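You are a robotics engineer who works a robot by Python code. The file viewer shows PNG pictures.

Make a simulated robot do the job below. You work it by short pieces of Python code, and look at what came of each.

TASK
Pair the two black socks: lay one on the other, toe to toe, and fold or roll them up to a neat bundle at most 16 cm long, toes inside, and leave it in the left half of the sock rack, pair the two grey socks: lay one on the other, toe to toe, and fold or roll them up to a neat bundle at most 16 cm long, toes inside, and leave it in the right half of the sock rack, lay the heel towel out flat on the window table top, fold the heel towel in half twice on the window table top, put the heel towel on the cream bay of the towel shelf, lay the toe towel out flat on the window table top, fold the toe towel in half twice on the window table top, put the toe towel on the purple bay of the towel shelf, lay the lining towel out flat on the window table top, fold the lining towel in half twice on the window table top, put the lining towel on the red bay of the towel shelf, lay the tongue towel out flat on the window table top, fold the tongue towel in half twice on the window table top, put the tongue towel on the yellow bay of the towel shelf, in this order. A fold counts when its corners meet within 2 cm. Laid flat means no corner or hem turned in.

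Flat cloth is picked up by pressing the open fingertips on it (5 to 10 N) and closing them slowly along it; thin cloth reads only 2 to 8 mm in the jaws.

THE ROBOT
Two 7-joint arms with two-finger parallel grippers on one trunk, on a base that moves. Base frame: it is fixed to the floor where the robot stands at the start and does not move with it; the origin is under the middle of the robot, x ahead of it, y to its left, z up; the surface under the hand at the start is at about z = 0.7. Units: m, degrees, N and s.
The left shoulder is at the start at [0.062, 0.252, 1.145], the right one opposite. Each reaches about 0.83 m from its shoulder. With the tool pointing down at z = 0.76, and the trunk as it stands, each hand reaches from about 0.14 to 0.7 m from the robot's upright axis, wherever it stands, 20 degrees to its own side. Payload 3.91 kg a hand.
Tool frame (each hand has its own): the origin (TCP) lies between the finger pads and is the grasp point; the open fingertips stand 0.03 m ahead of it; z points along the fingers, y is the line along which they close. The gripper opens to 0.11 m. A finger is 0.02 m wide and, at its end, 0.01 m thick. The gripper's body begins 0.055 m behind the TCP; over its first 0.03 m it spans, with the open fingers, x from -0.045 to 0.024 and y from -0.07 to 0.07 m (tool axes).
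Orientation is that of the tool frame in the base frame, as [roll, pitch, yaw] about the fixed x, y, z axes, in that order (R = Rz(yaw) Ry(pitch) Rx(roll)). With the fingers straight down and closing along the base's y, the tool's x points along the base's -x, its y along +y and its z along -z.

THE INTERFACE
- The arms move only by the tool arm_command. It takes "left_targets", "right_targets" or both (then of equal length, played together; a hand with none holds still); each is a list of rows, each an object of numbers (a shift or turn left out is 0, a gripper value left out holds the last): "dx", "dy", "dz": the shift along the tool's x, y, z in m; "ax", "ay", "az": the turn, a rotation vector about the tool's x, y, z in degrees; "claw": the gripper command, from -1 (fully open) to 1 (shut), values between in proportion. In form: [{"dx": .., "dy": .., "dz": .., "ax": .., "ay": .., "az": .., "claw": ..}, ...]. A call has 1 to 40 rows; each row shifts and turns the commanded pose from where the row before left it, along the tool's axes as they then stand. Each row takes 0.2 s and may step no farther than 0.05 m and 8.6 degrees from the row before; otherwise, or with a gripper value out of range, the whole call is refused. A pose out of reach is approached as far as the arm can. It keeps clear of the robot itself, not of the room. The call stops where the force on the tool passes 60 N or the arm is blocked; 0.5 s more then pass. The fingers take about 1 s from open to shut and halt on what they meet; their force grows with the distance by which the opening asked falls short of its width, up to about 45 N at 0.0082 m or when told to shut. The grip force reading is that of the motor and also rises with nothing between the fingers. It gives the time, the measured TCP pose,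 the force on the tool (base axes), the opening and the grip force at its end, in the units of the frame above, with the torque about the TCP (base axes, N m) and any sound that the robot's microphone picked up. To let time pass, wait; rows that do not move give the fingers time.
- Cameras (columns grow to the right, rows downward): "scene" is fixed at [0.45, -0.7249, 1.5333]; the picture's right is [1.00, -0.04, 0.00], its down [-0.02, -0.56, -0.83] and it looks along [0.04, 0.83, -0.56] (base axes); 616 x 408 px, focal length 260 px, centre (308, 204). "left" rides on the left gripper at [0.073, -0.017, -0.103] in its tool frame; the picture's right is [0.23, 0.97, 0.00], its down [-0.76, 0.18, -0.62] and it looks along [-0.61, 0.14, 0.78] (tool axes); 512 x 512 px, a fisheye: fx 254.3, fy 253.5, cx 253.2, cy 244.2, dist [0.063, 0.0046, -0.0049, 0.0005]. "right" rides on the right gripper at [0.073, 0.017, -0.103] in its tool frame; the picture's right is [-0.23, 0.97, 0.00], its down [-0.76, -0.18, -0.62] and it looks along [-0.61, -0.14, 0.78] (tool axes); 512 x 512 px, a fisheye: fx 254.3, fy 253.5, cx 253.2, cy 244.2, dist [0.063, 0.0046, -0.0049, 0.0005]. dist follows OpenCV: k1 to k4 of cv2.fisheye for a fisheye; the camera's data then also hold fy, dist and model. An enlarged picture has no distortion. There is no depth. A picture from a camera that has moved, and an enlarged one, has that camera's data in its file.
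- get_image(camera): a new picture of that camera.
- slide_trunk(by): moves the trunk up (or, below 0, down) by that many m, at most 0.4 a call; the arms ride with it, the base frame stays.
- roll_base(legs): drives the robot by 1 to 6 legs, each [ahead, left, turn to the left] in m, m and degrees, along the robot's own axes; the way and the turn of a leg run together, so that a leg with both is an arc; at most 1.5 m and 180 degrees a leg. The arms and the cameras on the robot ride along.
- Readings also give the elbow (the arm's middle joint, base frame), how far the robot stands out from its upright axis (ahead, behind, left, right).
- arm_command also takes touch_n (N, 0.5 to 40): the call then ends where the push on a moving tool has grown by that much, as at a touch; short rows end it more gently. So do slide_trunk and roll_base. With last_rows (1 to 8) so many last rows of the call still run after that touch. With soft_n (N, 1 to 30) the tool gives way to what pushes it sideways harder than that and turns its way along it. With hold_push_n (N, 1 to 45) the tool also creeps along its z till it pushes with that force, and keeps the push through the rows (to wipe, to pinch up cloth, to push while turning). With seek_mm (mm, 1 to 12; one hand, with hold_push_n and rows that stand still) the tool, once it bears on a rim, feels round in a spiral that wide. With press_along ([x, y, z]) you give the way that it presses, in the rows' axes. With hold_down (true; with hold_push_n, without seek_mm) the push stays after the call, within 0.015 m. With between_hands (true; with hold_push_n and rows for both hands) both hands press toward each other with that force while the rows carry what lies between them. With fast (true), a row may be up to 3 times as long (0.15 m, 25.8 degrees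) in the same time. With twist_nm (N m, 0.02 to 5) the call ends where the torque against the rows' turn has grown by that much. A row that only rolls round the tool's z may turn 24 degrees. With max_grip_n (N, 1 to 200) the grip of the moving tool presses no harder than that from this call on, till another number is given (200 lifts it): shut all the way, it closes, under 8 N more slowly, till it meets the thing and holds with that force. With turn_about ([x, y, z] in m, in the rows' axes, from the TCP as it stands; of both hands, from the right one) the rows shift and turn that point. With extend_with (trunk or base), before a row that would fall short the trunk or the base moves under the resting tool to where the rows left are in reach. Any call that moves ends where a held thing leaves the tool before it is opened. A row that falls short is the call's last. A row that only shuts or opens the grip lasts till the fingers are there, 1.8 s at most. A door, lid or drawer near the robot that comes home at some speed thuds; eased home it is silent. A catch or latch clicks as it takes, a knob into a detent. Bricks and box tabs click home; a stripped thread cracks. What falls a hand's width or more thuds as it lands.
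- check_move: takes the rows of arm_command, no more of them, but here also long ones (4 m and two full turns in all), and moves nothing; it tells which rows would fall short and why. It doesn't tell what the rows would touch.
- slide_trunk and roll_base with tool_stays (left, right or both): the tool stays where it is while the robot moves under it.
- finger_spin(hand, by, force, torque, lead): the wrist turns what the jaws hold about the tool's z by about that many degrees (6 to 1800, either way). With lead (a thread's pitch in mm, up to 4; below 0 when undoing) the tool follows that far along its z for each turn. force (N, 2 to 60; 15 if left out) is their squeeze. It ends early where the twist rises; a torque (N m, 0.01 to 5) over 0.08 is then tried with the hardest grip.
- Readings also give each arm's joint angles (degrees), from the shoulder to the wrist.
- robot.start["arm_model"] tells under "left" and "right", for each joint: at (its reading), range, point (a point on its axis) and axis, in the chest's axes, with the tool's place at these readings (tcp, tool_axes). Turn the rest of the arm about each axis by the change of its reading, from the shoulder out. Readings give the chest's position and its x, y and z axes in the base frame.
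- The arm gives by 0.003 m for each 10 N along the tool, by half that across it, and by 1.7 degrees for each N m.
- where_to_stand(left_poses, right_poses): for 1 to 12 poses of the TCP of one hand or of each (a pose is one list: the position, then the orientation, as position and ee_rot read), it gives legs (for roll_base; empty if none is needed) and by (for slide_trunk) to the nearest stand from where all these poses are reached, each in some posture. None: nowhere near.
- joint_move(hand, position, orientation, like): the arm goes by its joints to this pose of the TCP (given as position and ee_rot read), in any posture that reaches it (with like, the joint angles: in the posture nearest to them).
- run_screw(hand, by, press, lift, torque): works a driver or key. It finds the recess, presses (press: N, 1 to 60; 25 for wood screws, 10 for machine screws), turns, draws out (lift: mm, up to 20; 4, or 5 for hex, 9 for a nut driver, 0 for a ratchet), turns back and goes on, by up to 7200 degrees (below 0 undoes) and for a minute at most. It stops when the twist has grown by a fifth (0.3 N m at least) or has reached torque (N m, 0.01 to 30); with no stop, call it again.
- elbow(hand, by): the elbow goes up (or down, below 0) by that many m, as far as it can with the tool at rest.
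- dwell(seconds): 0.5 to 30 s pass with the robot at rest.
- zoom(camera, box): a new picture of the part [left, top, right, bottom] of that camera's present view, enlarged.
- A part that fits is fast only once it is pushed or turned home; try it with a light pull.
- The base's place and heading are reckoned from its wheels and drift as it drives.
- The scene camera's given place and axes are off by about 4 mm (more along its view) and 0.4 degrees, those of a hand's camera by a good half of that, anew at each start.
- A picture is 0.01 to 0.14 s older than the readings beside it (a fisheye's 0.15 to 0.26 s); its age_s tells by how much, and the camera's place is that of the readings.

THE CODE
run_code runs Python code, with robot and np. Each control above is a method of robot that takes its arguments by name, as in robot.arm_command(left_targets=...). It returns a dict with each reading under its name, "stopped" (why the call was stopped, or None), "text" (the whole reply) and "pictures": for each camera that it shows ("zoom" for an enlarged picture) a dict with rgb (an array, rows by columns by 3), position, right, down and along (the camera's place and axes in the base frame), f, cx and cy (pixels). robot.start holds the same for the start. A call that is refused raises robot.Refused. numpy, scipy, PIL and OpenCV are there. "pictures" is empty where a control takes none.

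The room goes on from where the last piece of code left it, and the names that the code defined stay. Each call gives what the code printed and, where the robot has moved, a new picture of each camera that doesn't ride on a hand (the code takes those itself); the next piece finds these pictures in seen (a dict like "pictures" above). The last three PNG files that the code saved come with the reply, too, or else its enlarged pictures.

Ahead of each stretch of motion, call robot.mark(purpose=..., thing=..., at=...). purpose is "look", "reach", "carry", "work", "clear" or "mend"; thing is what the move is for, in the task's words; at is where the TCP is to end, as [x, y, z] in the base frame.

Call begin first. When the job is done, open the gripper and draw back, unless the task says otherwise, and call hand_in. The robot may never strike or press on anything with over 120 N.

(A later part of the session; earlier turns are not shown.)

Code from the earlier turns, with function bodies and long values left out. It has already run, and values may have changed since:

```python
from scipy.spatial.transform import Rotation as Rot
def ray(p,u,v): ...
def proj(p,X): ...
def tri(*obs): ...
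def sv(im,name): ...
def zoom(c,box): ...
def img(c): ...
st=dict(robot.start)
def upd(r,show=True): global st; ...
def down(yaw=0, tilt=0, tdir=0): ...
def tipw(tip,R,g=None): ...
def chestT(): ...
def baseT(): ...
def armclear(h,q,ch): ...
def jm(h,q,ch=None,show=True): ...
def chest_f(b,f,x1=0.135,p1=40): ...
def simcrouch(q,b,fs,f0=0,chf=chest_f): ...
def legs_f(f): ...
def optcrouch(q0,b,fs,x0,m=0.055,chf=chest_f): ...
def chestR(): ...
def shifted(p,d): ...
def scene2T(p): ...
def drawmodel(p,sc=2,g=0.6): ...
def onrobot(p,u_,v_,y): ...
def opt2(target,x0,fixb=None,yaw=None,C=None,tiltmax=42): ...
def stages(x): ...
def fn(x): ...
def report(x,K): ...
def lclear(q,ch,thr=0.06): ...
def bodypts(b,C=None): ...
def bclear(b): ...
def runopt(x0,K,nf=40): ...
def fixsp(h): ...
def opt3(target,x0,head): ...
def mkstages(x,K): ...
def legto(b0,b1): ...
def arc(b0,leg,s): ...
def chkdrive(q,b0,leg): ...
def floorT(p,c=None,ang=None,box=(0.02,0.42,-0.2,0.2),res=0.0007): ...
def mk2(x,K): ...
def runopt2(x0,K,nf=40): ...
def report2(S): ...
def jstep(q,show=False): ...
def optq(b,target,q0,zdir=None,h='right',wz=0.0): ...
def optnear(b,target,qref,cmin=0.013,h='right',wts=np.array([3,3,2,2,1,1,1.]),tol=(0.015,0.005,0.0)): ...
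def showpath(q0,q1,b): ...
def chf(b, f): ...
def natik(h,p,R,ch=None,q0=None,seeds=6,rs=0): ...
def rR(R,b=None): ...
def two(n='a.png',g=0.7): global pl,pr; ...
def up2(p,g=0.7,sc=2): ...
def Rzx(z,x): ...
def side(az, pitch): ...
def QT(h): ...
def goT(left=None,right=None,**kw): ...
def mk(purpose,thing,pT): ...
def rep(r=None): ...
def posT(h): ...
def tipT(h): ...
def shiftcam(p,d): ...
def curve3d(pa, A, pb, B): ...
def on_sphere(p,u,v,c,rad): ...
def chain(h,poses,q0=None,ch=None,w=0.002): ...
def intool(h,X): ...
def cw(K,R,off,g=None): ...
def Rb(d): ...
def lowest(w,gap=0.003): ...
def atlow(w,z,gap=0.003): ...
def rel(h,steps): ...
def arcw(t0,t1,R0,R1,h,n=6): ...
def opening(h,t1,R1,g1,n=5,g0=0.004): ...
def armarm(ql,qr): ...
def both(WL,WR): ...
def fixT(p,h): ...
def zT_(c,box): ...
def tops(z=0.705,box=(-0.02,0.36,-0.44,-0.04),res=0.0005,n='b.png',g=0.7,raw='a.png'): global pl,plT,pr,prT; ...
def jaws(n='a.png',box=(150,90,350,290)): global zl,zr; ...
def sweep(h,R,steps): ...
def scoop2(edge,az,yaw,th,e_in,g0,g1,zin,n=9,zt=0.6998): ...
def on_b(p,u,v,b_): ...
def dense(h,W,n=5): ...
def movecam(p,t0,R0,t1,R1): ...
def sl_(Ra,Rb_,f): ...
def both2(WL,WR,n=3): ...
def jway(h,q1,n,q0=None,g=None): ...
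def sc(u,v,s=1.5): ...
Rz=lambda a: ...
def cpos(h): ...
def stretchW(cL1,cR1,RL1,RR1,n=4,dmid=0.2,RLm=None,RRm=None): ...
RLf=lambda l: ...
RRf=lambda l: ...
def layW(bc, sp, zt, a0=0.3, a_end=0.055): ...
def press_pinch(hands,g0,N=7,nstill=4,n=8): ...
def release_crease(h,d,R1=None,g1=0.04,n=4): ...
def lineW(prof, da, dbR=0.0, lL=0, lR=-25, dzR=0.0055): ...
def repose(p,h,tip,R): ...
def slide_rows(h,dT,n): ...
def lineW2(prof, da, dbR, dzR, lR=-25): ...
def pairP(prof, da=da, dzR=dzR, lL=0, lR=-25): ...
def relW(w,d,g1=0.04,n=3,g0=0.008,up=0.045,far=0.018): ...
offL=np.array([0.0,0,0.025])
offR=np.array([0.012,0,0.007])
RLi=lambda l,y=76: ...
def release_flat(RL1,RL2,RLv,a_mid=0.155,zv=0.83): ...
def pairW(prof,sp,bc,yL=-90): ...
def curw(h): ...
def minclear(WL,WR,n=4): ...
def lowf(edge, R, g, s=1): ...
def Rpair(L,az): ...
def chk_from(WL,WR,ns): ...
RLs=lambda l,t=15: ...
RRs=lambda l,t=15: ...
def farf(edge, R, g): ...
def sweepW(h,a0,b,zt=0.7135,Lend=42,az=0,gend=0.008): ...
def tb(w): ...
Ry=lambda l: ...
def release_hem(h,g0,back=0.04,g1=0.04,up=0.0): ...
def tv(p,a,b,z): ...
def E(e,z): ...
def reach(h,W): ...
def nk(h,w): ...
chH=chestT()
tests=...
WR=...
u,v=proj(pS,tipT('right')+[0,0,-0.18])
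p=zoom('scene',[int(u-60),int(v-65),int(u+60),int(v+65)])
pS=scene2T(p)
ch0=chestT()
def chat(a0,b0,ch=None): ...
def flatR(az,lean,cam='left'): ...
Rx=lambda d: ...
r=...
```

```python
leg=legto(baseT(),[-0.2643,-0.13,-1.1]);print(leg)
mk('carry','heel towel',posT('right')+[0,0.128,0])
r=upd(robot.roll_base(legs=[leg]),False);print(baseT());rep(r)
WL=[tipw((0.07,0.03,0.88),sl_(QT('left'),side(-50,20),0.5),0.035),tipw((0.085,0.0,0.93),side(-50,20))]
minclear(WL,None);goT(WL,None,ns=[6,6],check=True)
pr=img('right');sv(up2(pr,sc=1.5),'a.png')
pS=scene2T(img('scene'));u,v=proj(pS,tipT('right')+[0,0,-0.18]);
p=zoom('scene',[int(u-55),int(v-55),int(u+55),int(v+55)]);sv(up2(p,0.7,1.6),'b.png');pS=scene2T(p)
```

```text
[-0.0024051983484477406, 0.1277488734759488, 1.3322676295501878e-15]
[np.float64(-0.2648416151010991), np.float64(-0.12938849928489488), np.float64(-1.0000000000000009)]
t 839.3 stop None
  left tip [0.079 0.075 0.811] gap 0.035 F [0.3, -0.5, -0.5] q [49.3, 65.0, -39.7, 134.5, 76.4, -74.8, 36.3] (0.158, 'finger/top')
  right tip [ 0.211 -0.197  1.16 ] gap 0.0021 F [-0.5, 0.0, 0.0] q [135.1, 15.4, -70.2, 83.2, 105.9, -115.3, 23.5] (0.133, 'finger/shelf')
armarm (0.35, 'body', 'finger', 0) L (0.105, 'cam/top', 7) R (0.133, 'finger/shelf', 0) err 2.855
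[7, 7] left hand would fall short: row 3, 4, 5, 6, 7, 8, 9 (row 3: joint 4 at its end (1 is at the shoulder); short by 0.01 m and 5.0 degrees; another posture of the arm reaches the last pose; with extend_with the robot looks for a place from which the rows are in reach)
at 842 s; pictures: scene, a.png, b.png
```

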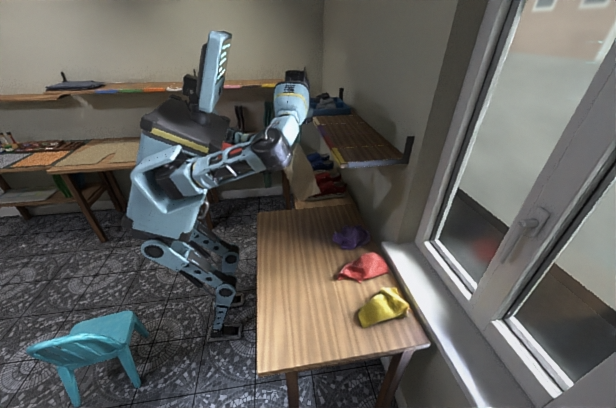

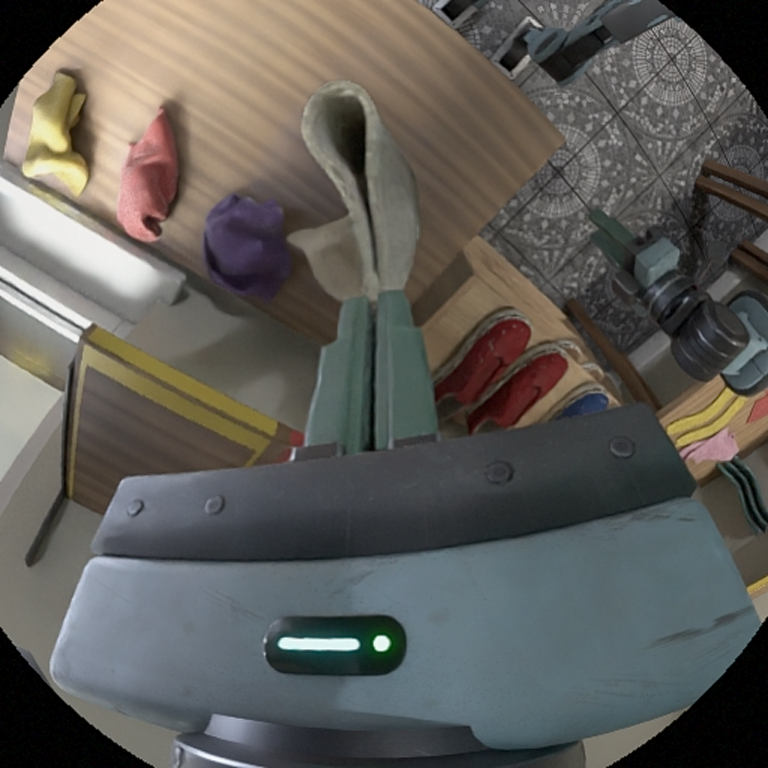

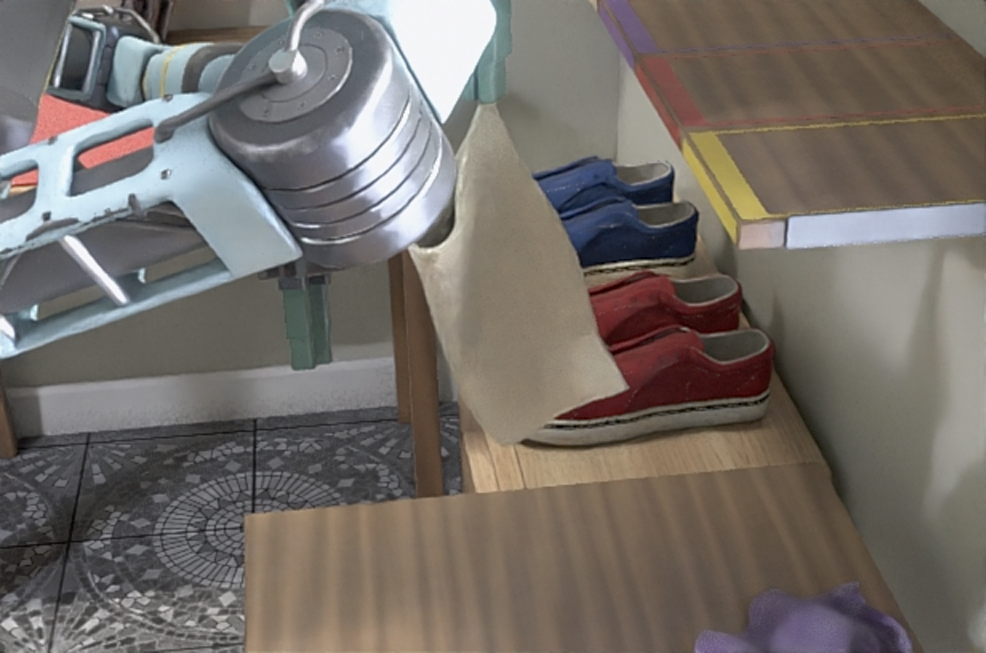

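```python
z2=zT_('right',[210,150,290,230]);z3=zT_('right',[170,40,330,200]);sv(np.hstack([up2(z2,sc=1.5),up2(z3,sc=1.5)]),'a.png')
p=zoom('scene',[280,125,330,205]);sv(up2(p,0.7,2),'b.png');pS2=scene2T(p)
```

```text
at 844 s; pictures: a.png, b.png
```

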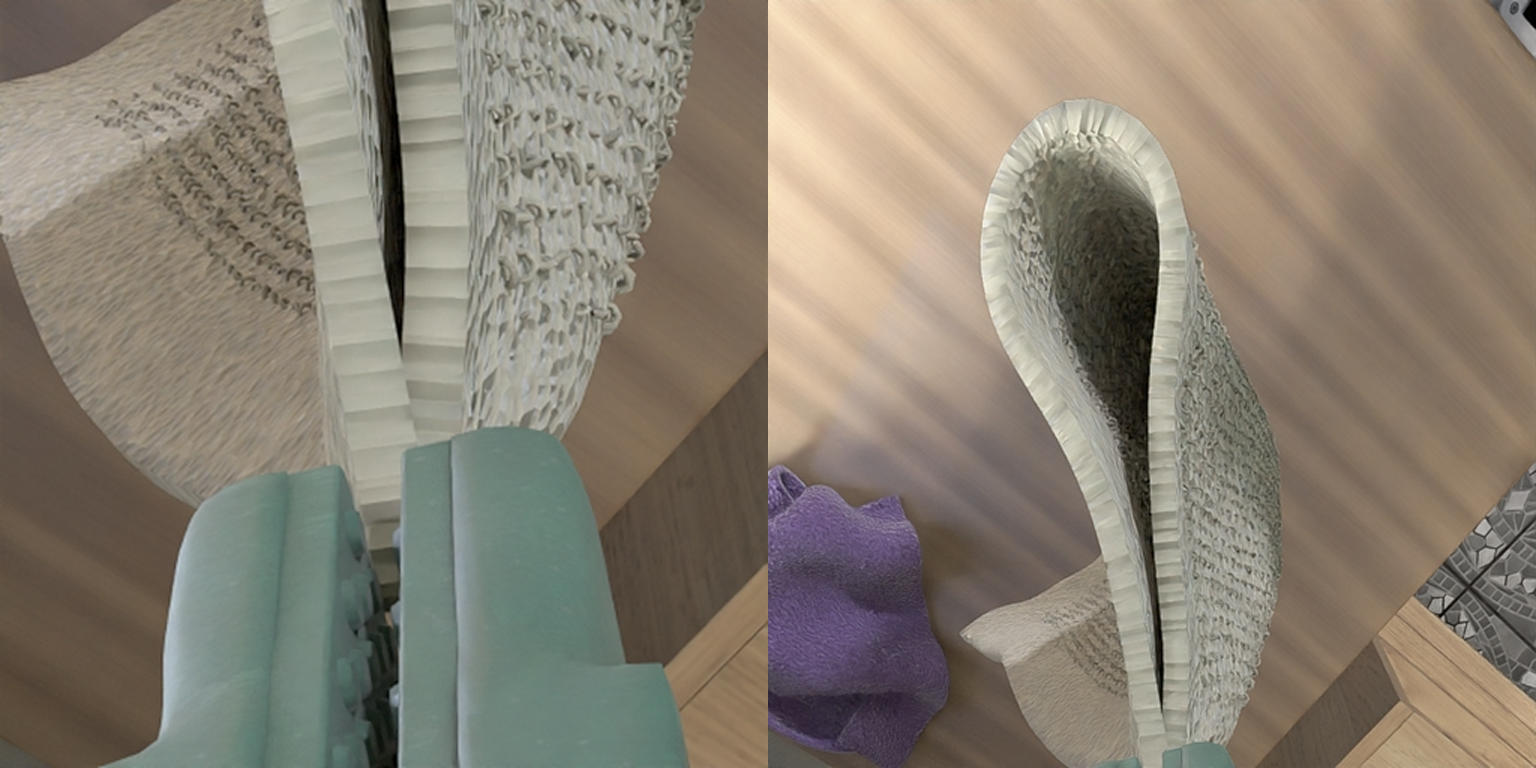

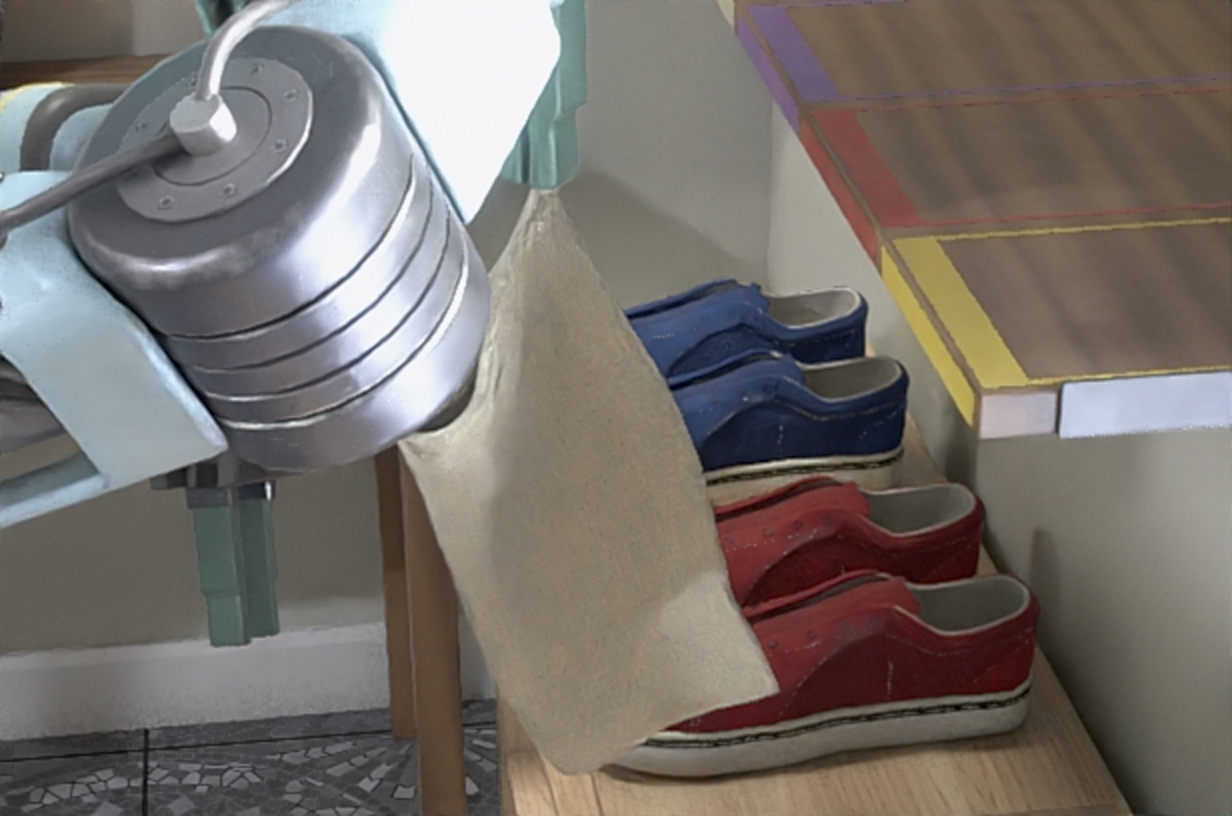

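```python
Lp,e=tri((z3,(1087-768)/1.5,112/1.5),(pS2,404/2,440/2));print(Lp,e,intool('right',Lp))
t=tipT('right');Rr=QT('right')
Rh=down(-50);th=np.array([0.20,-0.19,1.14])
Lp2=th+Rh.apply(Rr.inv().apply(Lp-t));print('loop end after turn',Lp2)
WR=[tipw(th,Rh)]
WL=[tipw((0.10,0.07,0.85),down(20,55,-90),0.035),tipw((0.10,0.02,0.97),side(-85,-5)),tipw(Lp2+[-0.045,0.055,0.02],side(-52,0))]
minclear(WL,[tipw(t*(1-f)+th*f,sl_(Rr,Rh,f)) for f in(1/3,2/3,1)]);goT(WL,[tipw(t*(1-f)+th*f,sl_(Rr,Rh,f)) for f in(1/3,2/3,1)],ns=[5,5,5],check=True)
```

```text
[ 0.1439 -0.2562  1.08  ] [0.0006, 0.0006] [0.0886 0.0126 0.11  ]
loop end after turn [ 0.15275392 -0.11403336  1.06001742]
armarm (0.188, 'finger', 'finger', 11) L (0.168, 'finger/top', 0) R (0.132, 'finger/shelf', 11) err 6.253
[6, 14, 5] left hand would fall short: row 23, 24, 25 (row 23: joint 4 at its end (1 is at the shoulder); short by 0.017 m and 4.0 degrees; the last pose is in reach with the trunk moved by 0.1 m; with extend_with the robot looks for a place from which the rows are in reach)
at 844 s; pictures: scene
```

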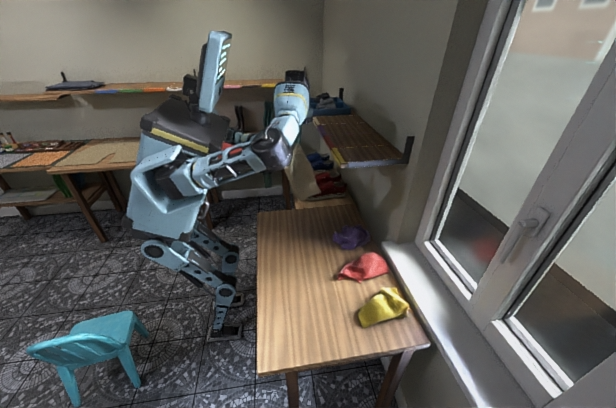

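```python
Rh=down(-72);th=np.array([0.21,-0.20,1.11])
Lp2=th+Rh.apply(Rr.inv().apply(Lp-t));print('loop end after turn',Lp2)
WR=[tipw(t*(1-f)+th*f,sl_(Rr,Rh,f)) for f in(0.3,0.8,1)]
WL=[tipw((0.11,0.07,0.85),down(25,55,-90),0.035),tipw((0.14,0.02,0.96),side(-88,-10)),tipw(Lp2+[-0.010,0.055,0.022],side(-80,0))]
minclear(WL,WR);goT(WL,WR,ns=[5,8,3],check=True)
```

```text
loop end after turn [ 0.1946518  -0.11186627  1.03001742]
armarm (0.186, 'finger', 'finger', 11) L (0.11, 'body/shelf', 11) R (0.104, 'body/shelf', 11) err 0
[7, 14, 4] every row is in reach
at 844 s; pictures: scene
```

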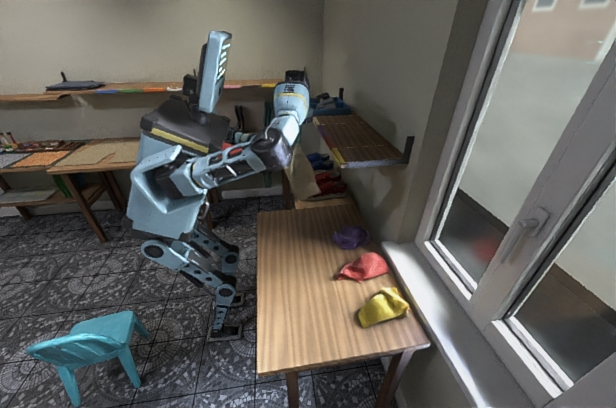

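```python
mk('mend','heel towel',WL[-1][0])
r=goT(WL,WR,ns=[7,14,4],show=False);rep(r)
upd(robot.dwell(seconds=2.5),False)
z1=zT_('left',[130,60,370,300]);z2=zT_('right',[140,20,360,240]);sv(np.hstack([up2(z1,sc=1.5),up2(z2,sc=1.5)]),'a.png')
```

```text
t 849.9 stop None
  left tip [ 0.185 -0.057  1.052] gap 0.035 F [0.1, 0.3, 0.7] q [49.1, 38.1, -17.2, 123.9, 107.6, -49.9, -42.7] (0.109, 'body/shelf')
  right tip [ 0.21  -0.199  1.112] gap 0.0021 F [-0.4, 0.4, 0.5] q [152.1, 19.0, -102.1, 90.0, 122.6, -90.8, 138.6] (0.104, 'body/shelf')
at 853 s; pictures: scene, a.png
```

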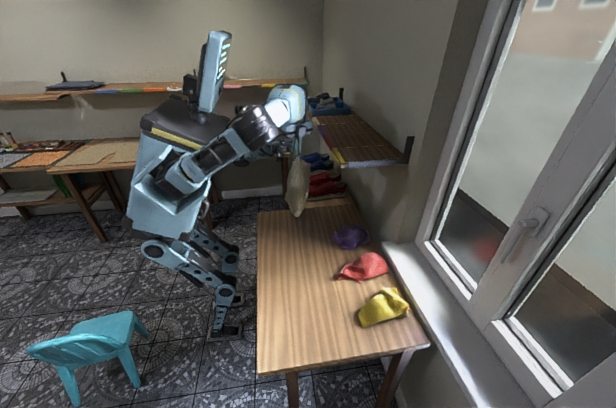

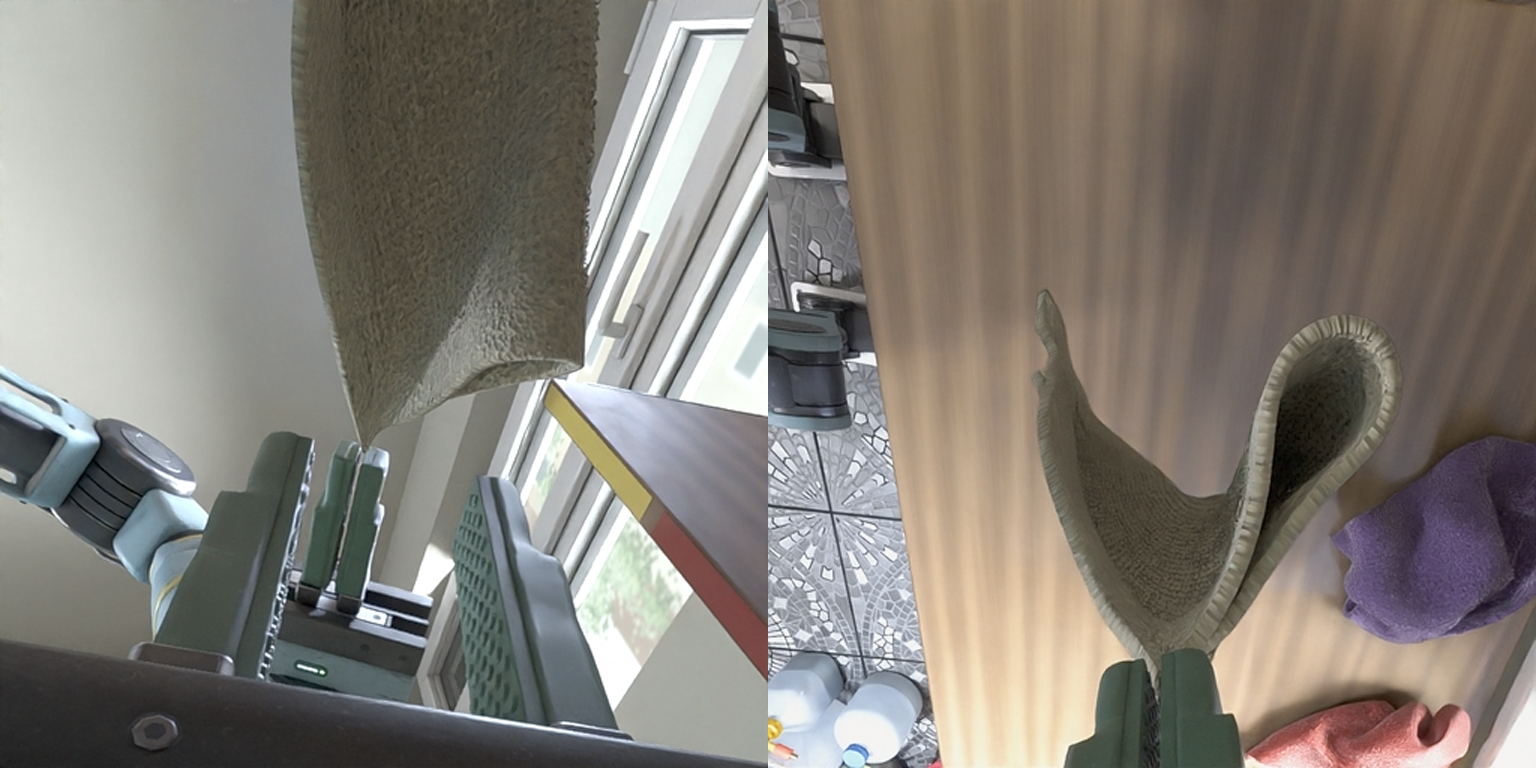

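```python
Lp,e=tri((z2,(1345-768)/1.5,322/1.5),(z1,582/1.5,365/1.5));print(Lp,e)
def along_hem(p,u,v,A,B):
    # point on the pixel's ray nearest in depth to the line A-B
    o,d=ray(p,u,v);w=(B-A)/np.linalg.norm(B-A);M=np.array([[1,-d@w],[d@w,-1]]);s=np.linalg.solve(M,[(A-o)@d,(A-o)@w]);return o+d*s[0]
A=tipT('right')
for nm,u,v in(('outer wide',1392,385),('outer mid',1335,480),('inner wide',1272,400),('inner mid',1252,490)): print(nm,along_hem(z2,(u-768)/1.5,v/1.5,A,Lp).round(4))
```

```text
[ 0.2541 -0.1245  1.0329] [0.0027, 0.0027]
outer wide [ 0.2639 -0.1373  1.0477]
outer mid [ 0.2497 -0.1566  1.0675]
inner wide [ 0.2327 -0.1425  1.0536]
inner mid [ 0.2287 -0.16    1.0708]
at 853 s; pictures: none, as the robot has not moved
```

```python
WR=[tipw(A,Rz(40)*QT('right'))];WL=[tipw((0.206,-0.085,1.058),side(-84,-8),0.022)]
minclear(WL,WR)
r=goT(WL,WR,ns=[7],show=False);rep(r)
upd(robot.dwell(seconds=2.5),False)
z1=zT_('left',[150,80,350,280]);z2=zT_('right',[140,20,360,240]);sv(np.hstack([up2(z1,sc=1.5),up2(z2,sc=1.5)]),'a.png')
```

```text
armarm (0.142, 'finger', 'finger', 3) L (0.08, 'body/shelf', 3) R (0.105, 'body/shelf', 0) err 0
t 855.2 stop None
  left tip [ 0.206 -0.085  1.056] gap 0.0225 F [1.1, -0.5, 0.0] q [62.1, 36.2, -25.2, 118.3, 103.3, -55.8, -35.8] (0.08, 'body/shelf')
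  right tip [ 0.21  -0.197  1.111] gap 0.002 F [0.0, 0.0, -0.5] q [147.7, 19.7, -95.6, 90.1, 118.3, -94.8, 101.0] (0.109, 'body/shelf')
at 858 s; pictures: scene, a.png
```

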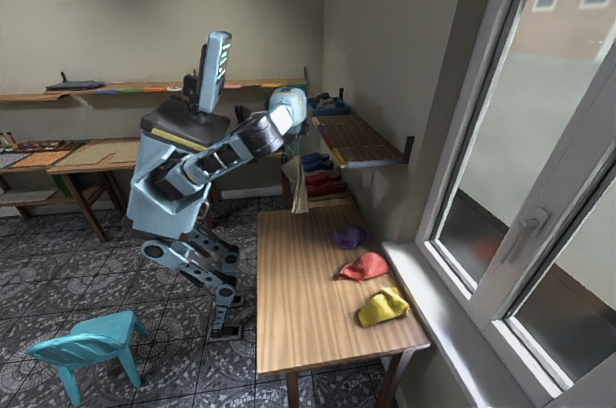

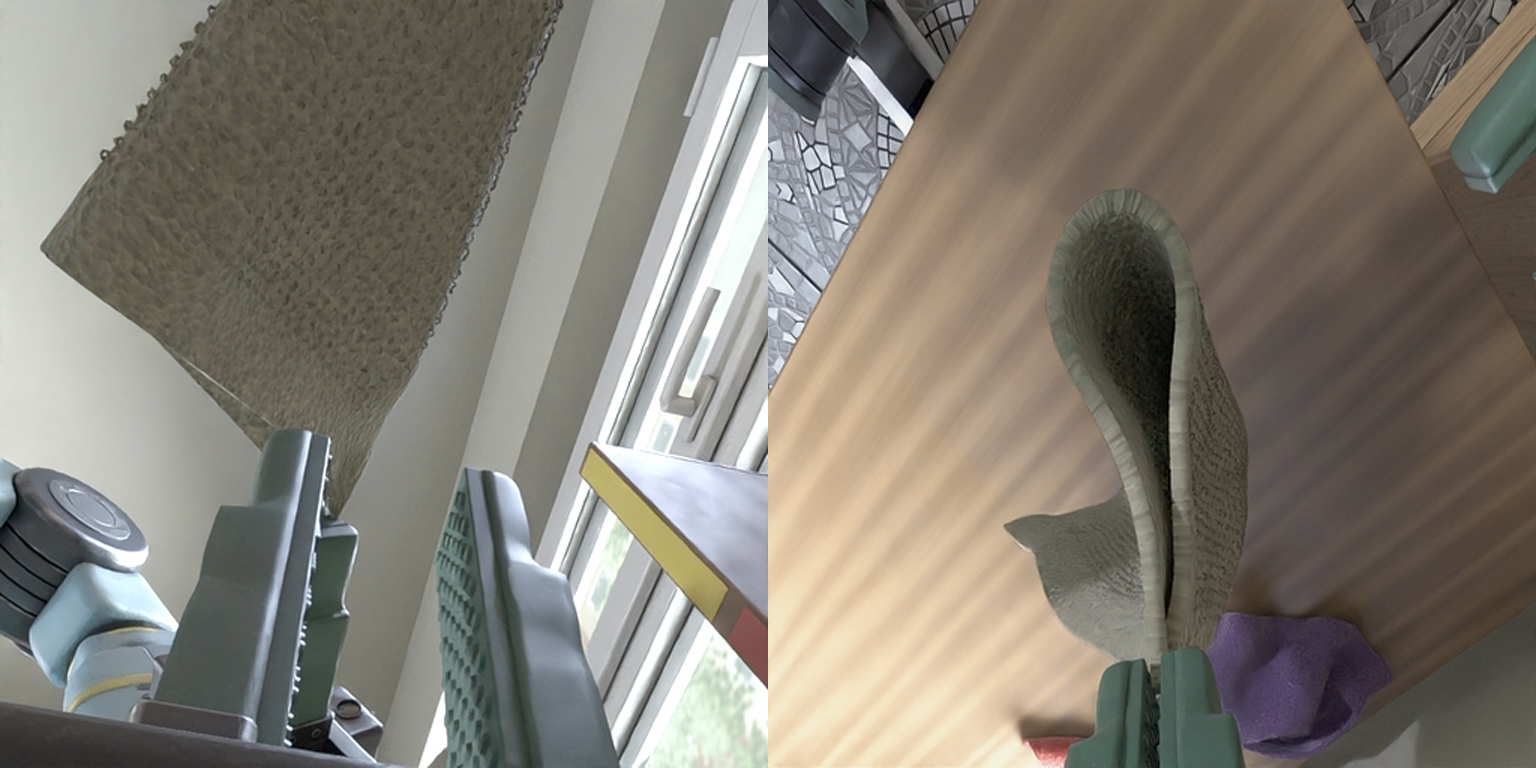

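```python
Lp,e=tri((z2,(1115-768)/1.5,197/1.5),(z1,44/1.5,248/1.5));print(Lp,e)
A=tipT('right');Lq=A+Rz(-38).apply(Lp-A);print(Lq)
WR=[tipw(A,Rz(-38)*QT('right'))];WL=[tipw((0.182,-0.075,1.058),side(-76,-8),0.022)]
r=goT(WL,WR,ns=[14],show=False);rep(r)
upd(robot.dwell(seconds=1.5),False)
z1=zT_('left',[150,80,350,280]);z2=zT_('right',[140,20,360,240]);sv(np.hstack([up2(z1,sc=1.5),up2(z2,sc=1.5)]),'a.png')
```

```text
[ 0.136  -0.1385  1.0361] [0.0006, 0.0006]
[ 0.18765319 -0.10557696  1.0361    ]
t 864.5 stop None
  left tip [ 0.182 -0.073  1.058] gap 0.0225 F [-1.0, 0.4, 0.4] q [56.3, 41.8, -23.2, 129.5, 93.3, -48.2, -24.4] (0.119, 'body/shelf')
  right tip [ 0.21  -0.199  1.11 ] gap 0.0019 F [-0.5, -0.2, -0.6] q [151.7, 19.1, -101.6, 90.0, 122.3, -91.0, 136.6] (0.104, 'body/shelf')
at 867 s; pictures: scene, a.png
```

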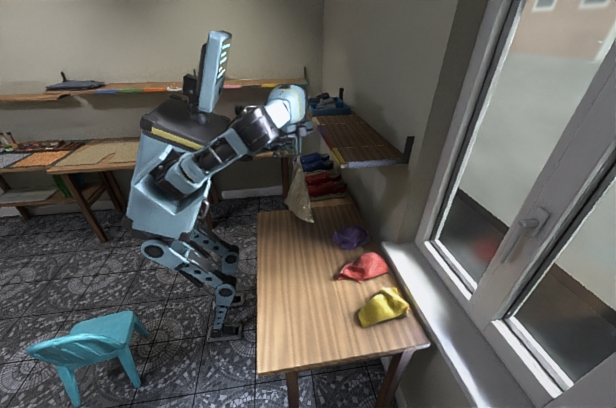

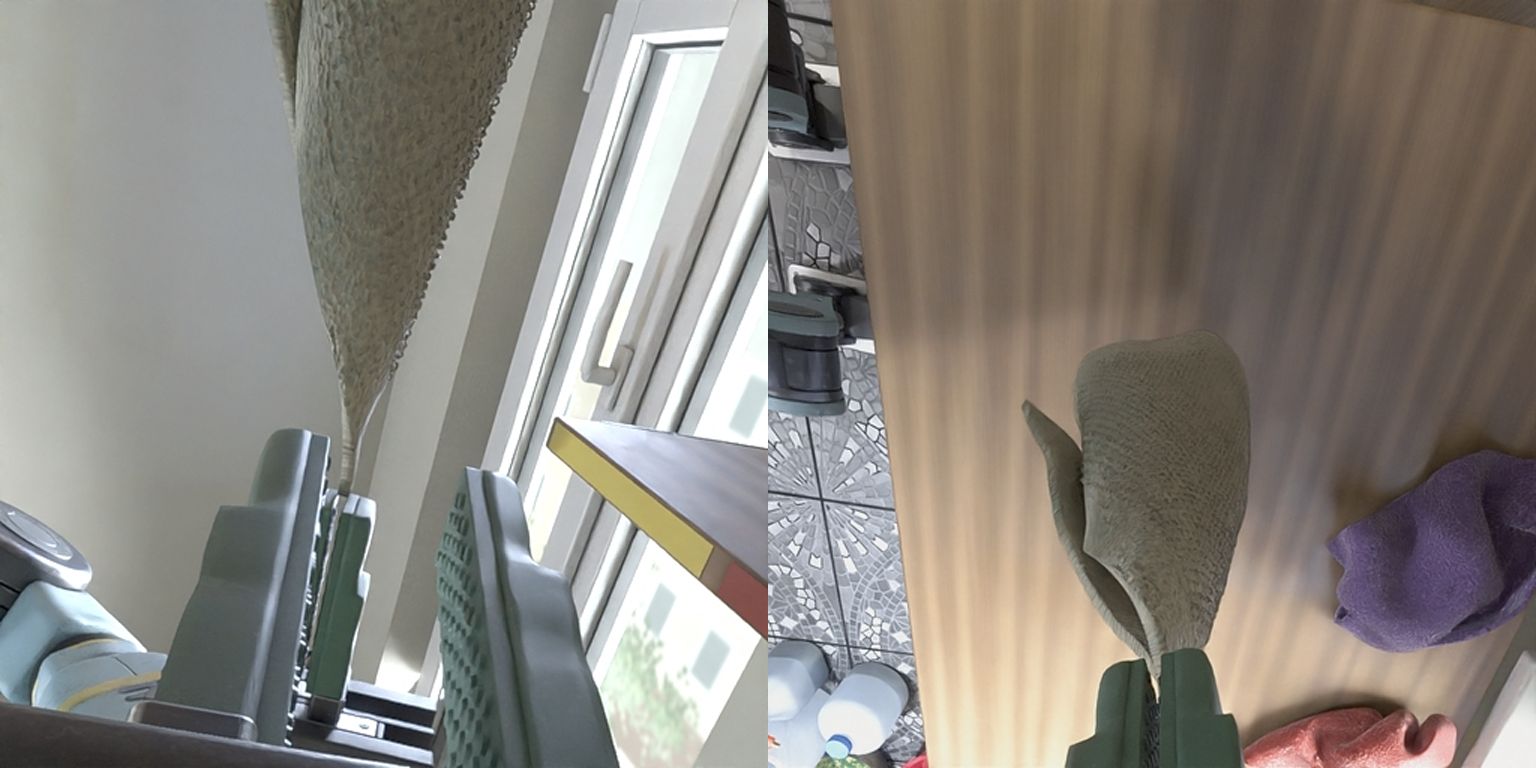

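```python
upd(robot.dwell(seconds=1.5),False)
p=zoom('scene',[262,145,342,230]);sv(up2(p,0.7,2),'b.png');pS=scene2T(p)
pl=img('left');plT=fixT(pl,'left');z2=zT_('right',[170,90,330,250]);sv(np.hstack([up2(pl,sc=1.5),up2(z2,sc=1.5)]),'a.png')
z3=zT_('right',[225,170,275,220]);sv(up2(z3,sc=1.2),'c.png')
```

```text
at 873 s; pictures: scene, b.png, a.png, c.png
```

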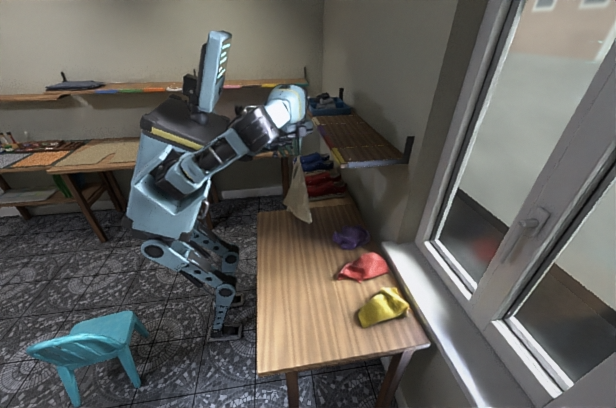

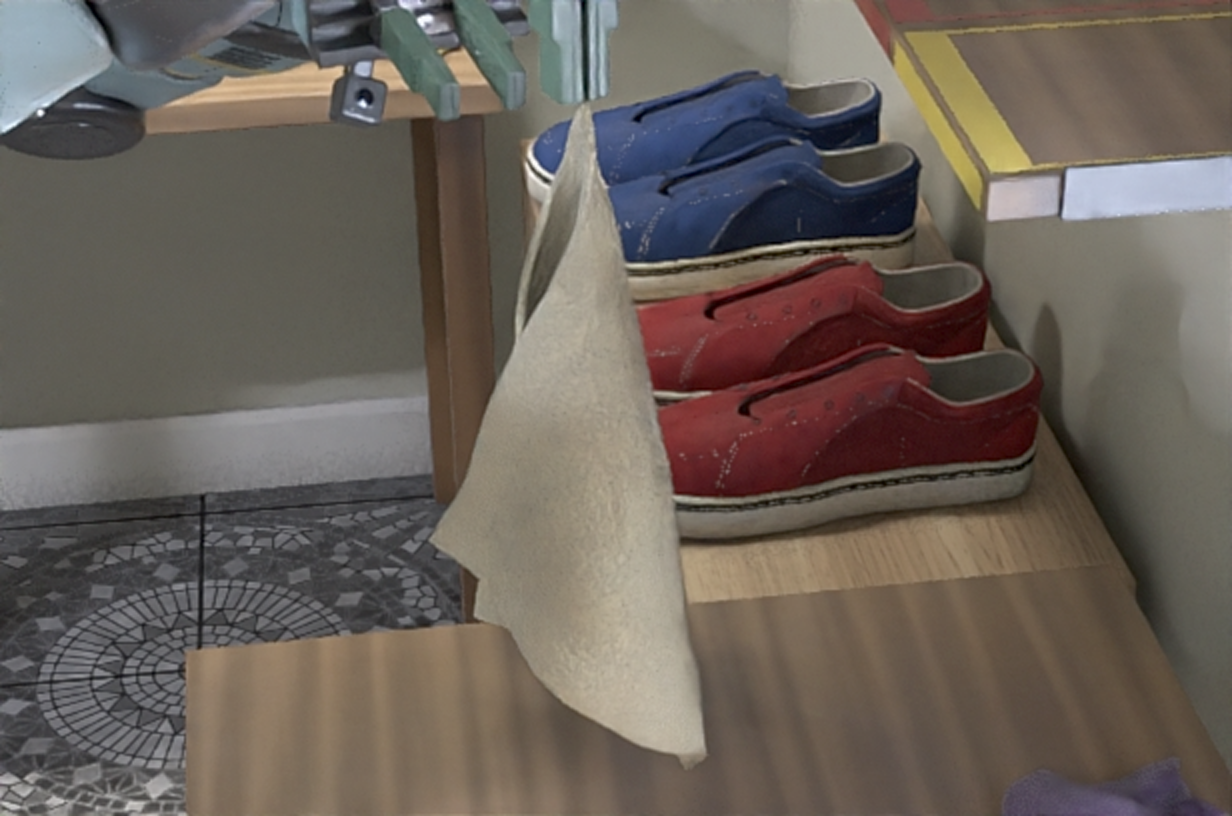

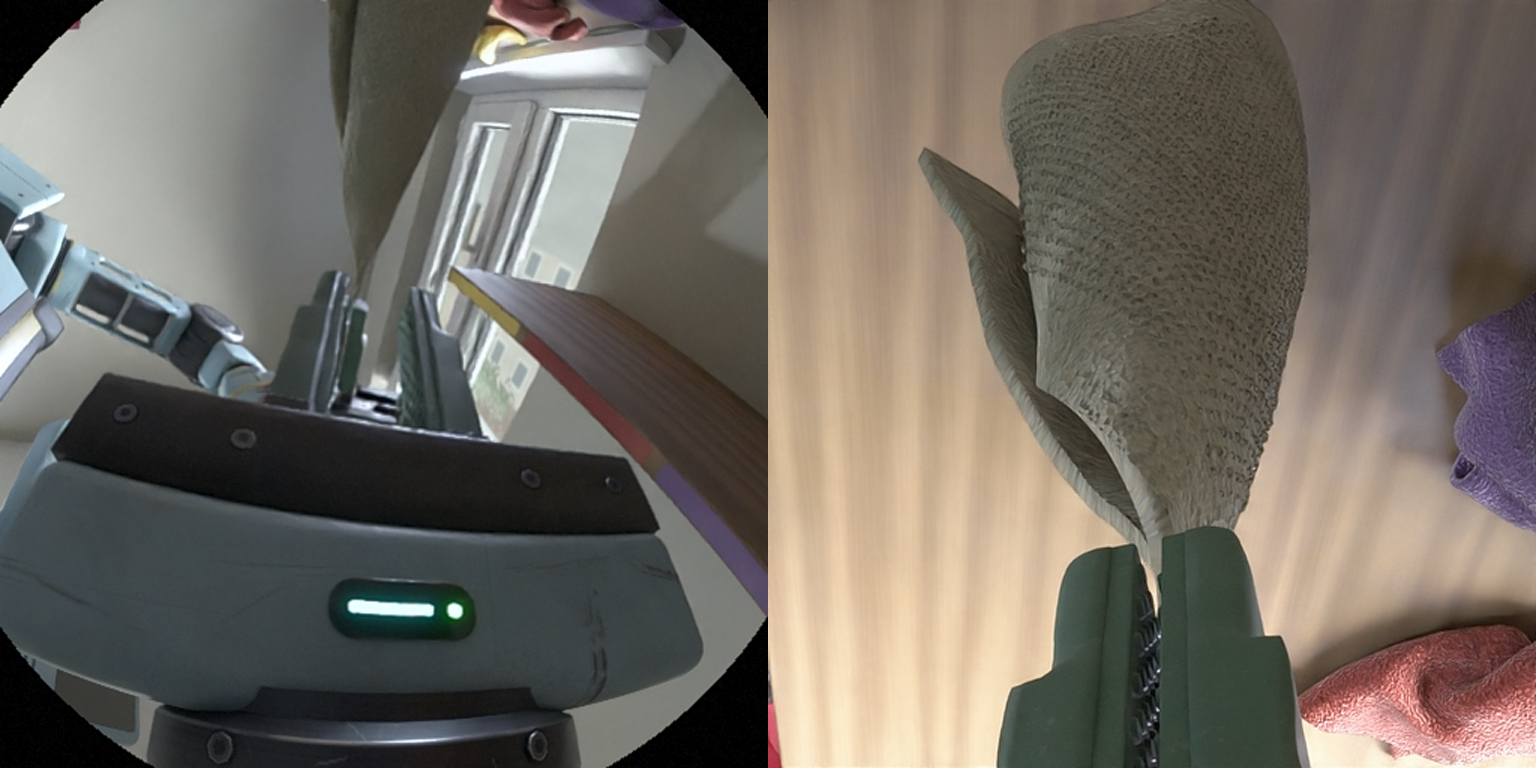

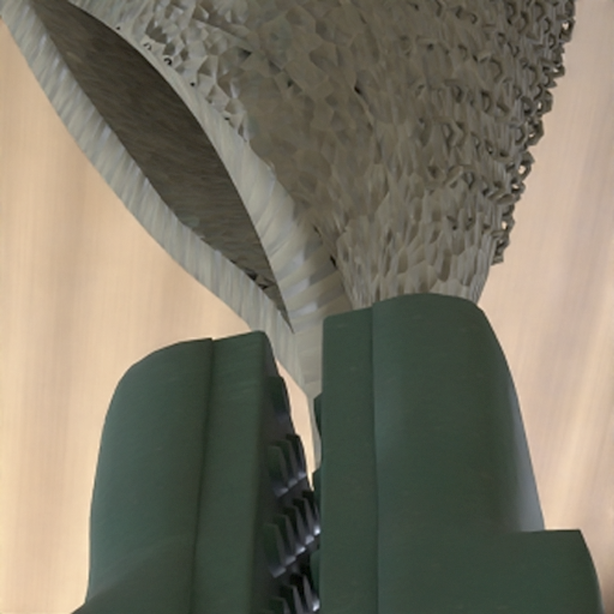

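```python
K,e=tri((z2,(925-768)/1.5,152/1.5),(pS,432/2,540/2));print(K,e,np.linalg.norm(K-tipT('right')))
K2,e=tri((z2,(962-768)/1.5,240/1.5),(pS,470/2,445/2));print(K2,e)
Rs=side(-62,15)
WL=[tipw((0.15,-0.06,0.98),side(-70,5),0.034),cw(K-Rs.apply([0,0,0.06]),Rs,(0.010,-0.003,0.007))]
minclear(WL,None);goT(WL,None,ns=[3,4],check=True);print(WL[-1][0])
```

```text
[ 0.1339 -0.1889  0.8815] [0.0014, 0.0014] 0.24096822350417743
[ 0.1535 -0.1978  0.9376] [0.0012, 0.0012]
armarm (0.18, 'finger', 'finger', 0) L (0.048, 'cam/top', 7) R (0.103, 'body/shelf', 0) err 0
[3, 4] every row is in reach
[ 0.10495096 -0.1280646   0.87381838]
at 873 s; pictures: scene
```

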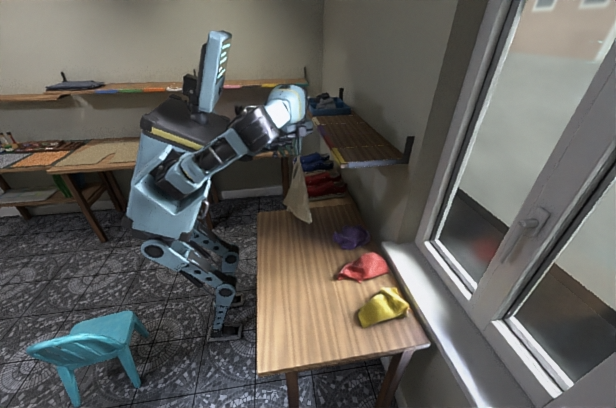

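```python
A=tipT('right');A2=np.array([0.22,-0.205,1.16]);Kq=A2+Rz(-22).apply(K-A);print(Kq)
Rs=side(-45,18)
WR=[tipw((A+A2)/2,Rz(-11)*QT('right')),tipw(A2,Rz(-22)*QT('right'))]
WL=[tipw((0.15,-0.06,0.99),side(-62,8),0.034),cw(Kq-Rs.apply([0,0,0.065]),Rs,(0.010,-0.003,0.007))]
minclear(WL,WR)
mk('reach','heel towel',WL[-1][0])
r=goT(WL,WR,ns=[5,6],show=False);rep(r)
upd(robot.dwell(seconds=3),False)
p=zoom('scene',[262,140,342,225]);sv(up2(p,0.7,2),'b.png');pS=scene2T(p)
z1=zT_('left',[140,60,360,280]);z2=zT_('right',[170,90,330,250]);sv(np.hstack([up2(z1,sc=1.5),up2(z2,sc=1.5)]),'a.png')
```

```text
[ 0.15305361 -0.16735398  0.93159982]
armarm (0.185, 'finger', 'finger', 0) L (0.088, 'cam/top', 7) R (0.108, 'body/shelf', 0) err 0
t 875.7 stop None
  left tip [ 0.126 -0.137  0.927] gap 0.0343 F [0.2, -0.5, -0.2] q [5.8, 8.4, -26.5, 127.3, 101.7, -16.7, -99.9] (0.088, 'cam/top')
  right tip [ 0.22  -0.206  1.16 ] gap 0.0019 F [-0.3, -0.4, -0.9] q [157.3, 16.9, -103.9, 81.5, 127.4, -95.4, 152.3] (0.121, 'finger/shelf')
at 880 s; pictures: scene, b.png, a.png
```

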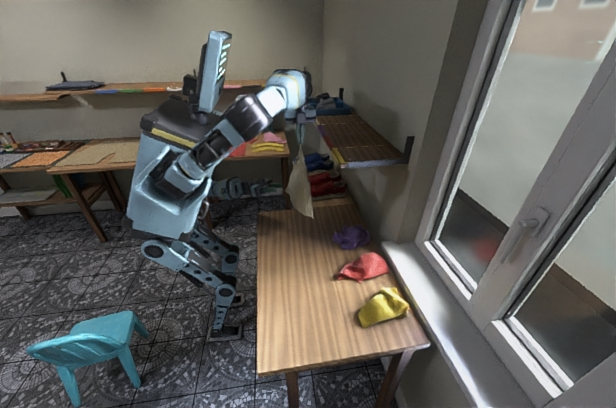

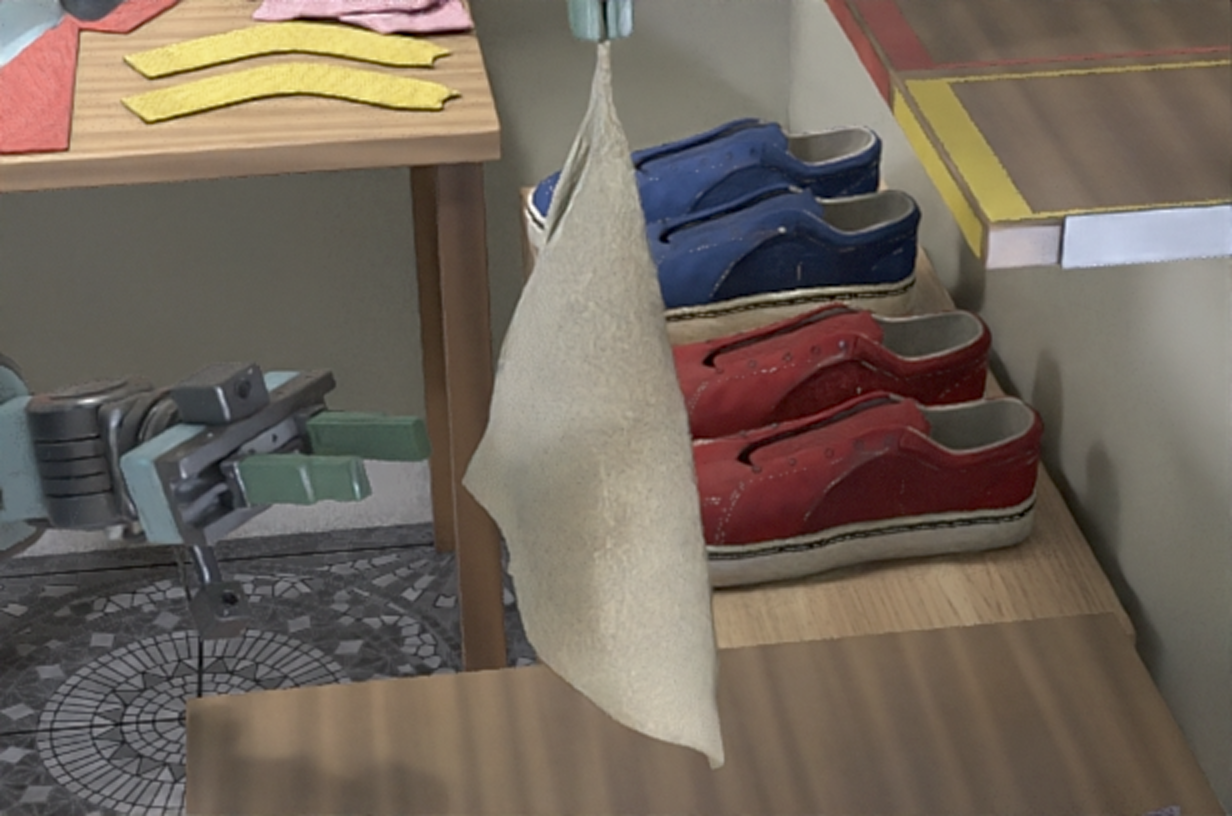

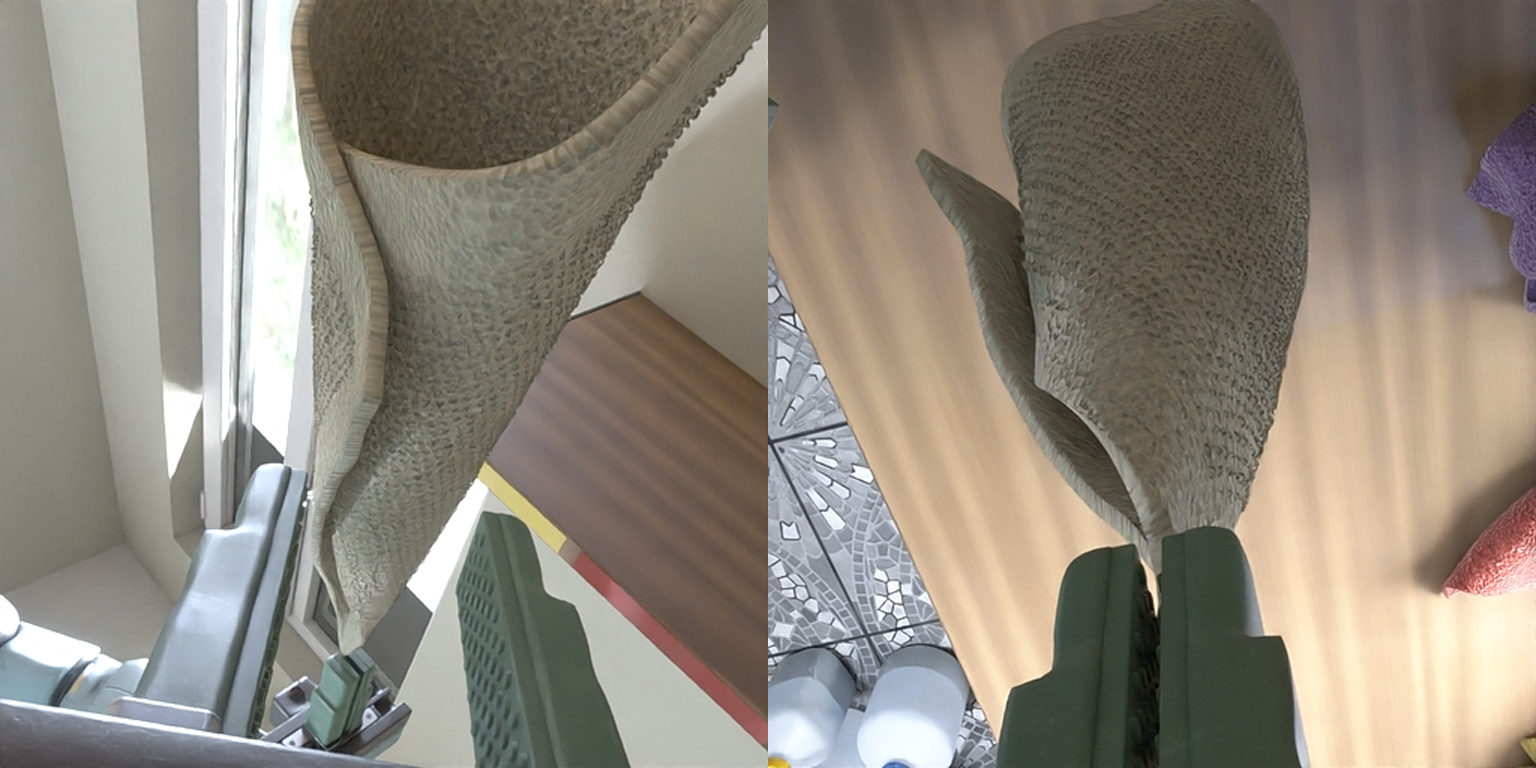

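```python
rep();print(offL,offR,QT('left').as_matrix().round(2))
two('a.png')
sc=img('scene');sv(up2(sc,g=0.8,sc=2),'b.png')
X0=np.array([0.153,-0.167,0.932])
print(proj(fixT(pl,'left'),X0),proj(fixT(pr,'right'),X0),proj(scene2T(sc),X0))
```

```text
t 878.9 stop None
  left tip [ 0.126 -0.137  0.927] gap 0.0343 F [0.7, 0.1, 0.1] q [5.8, 8.4, -26.6, 127.4, 101.7, -16.7, -99.8] (0.088, 'cam/top')
  right tip [ 0.22  -0.206  1.16 ] gap 0.0019 F [0.4, 0.4, 1.0] q [157.3, 16.9, -103.9, 81.5, 127.4, -95.4, 152.3] (0.121, 'finger/shelf')
[0.    0.    0.025] [0.012 0.    0.007] [[ 0.22  0.71  0.67]
 [-0.21  0.71 -0.67]
 [-0.95  0.01  0.31]]
[249.52164675 162.652369  ] [197.03562824 114.93679343] [286.38121207 188.96143899]
at 880 s; pictures: a.png, b.png
```

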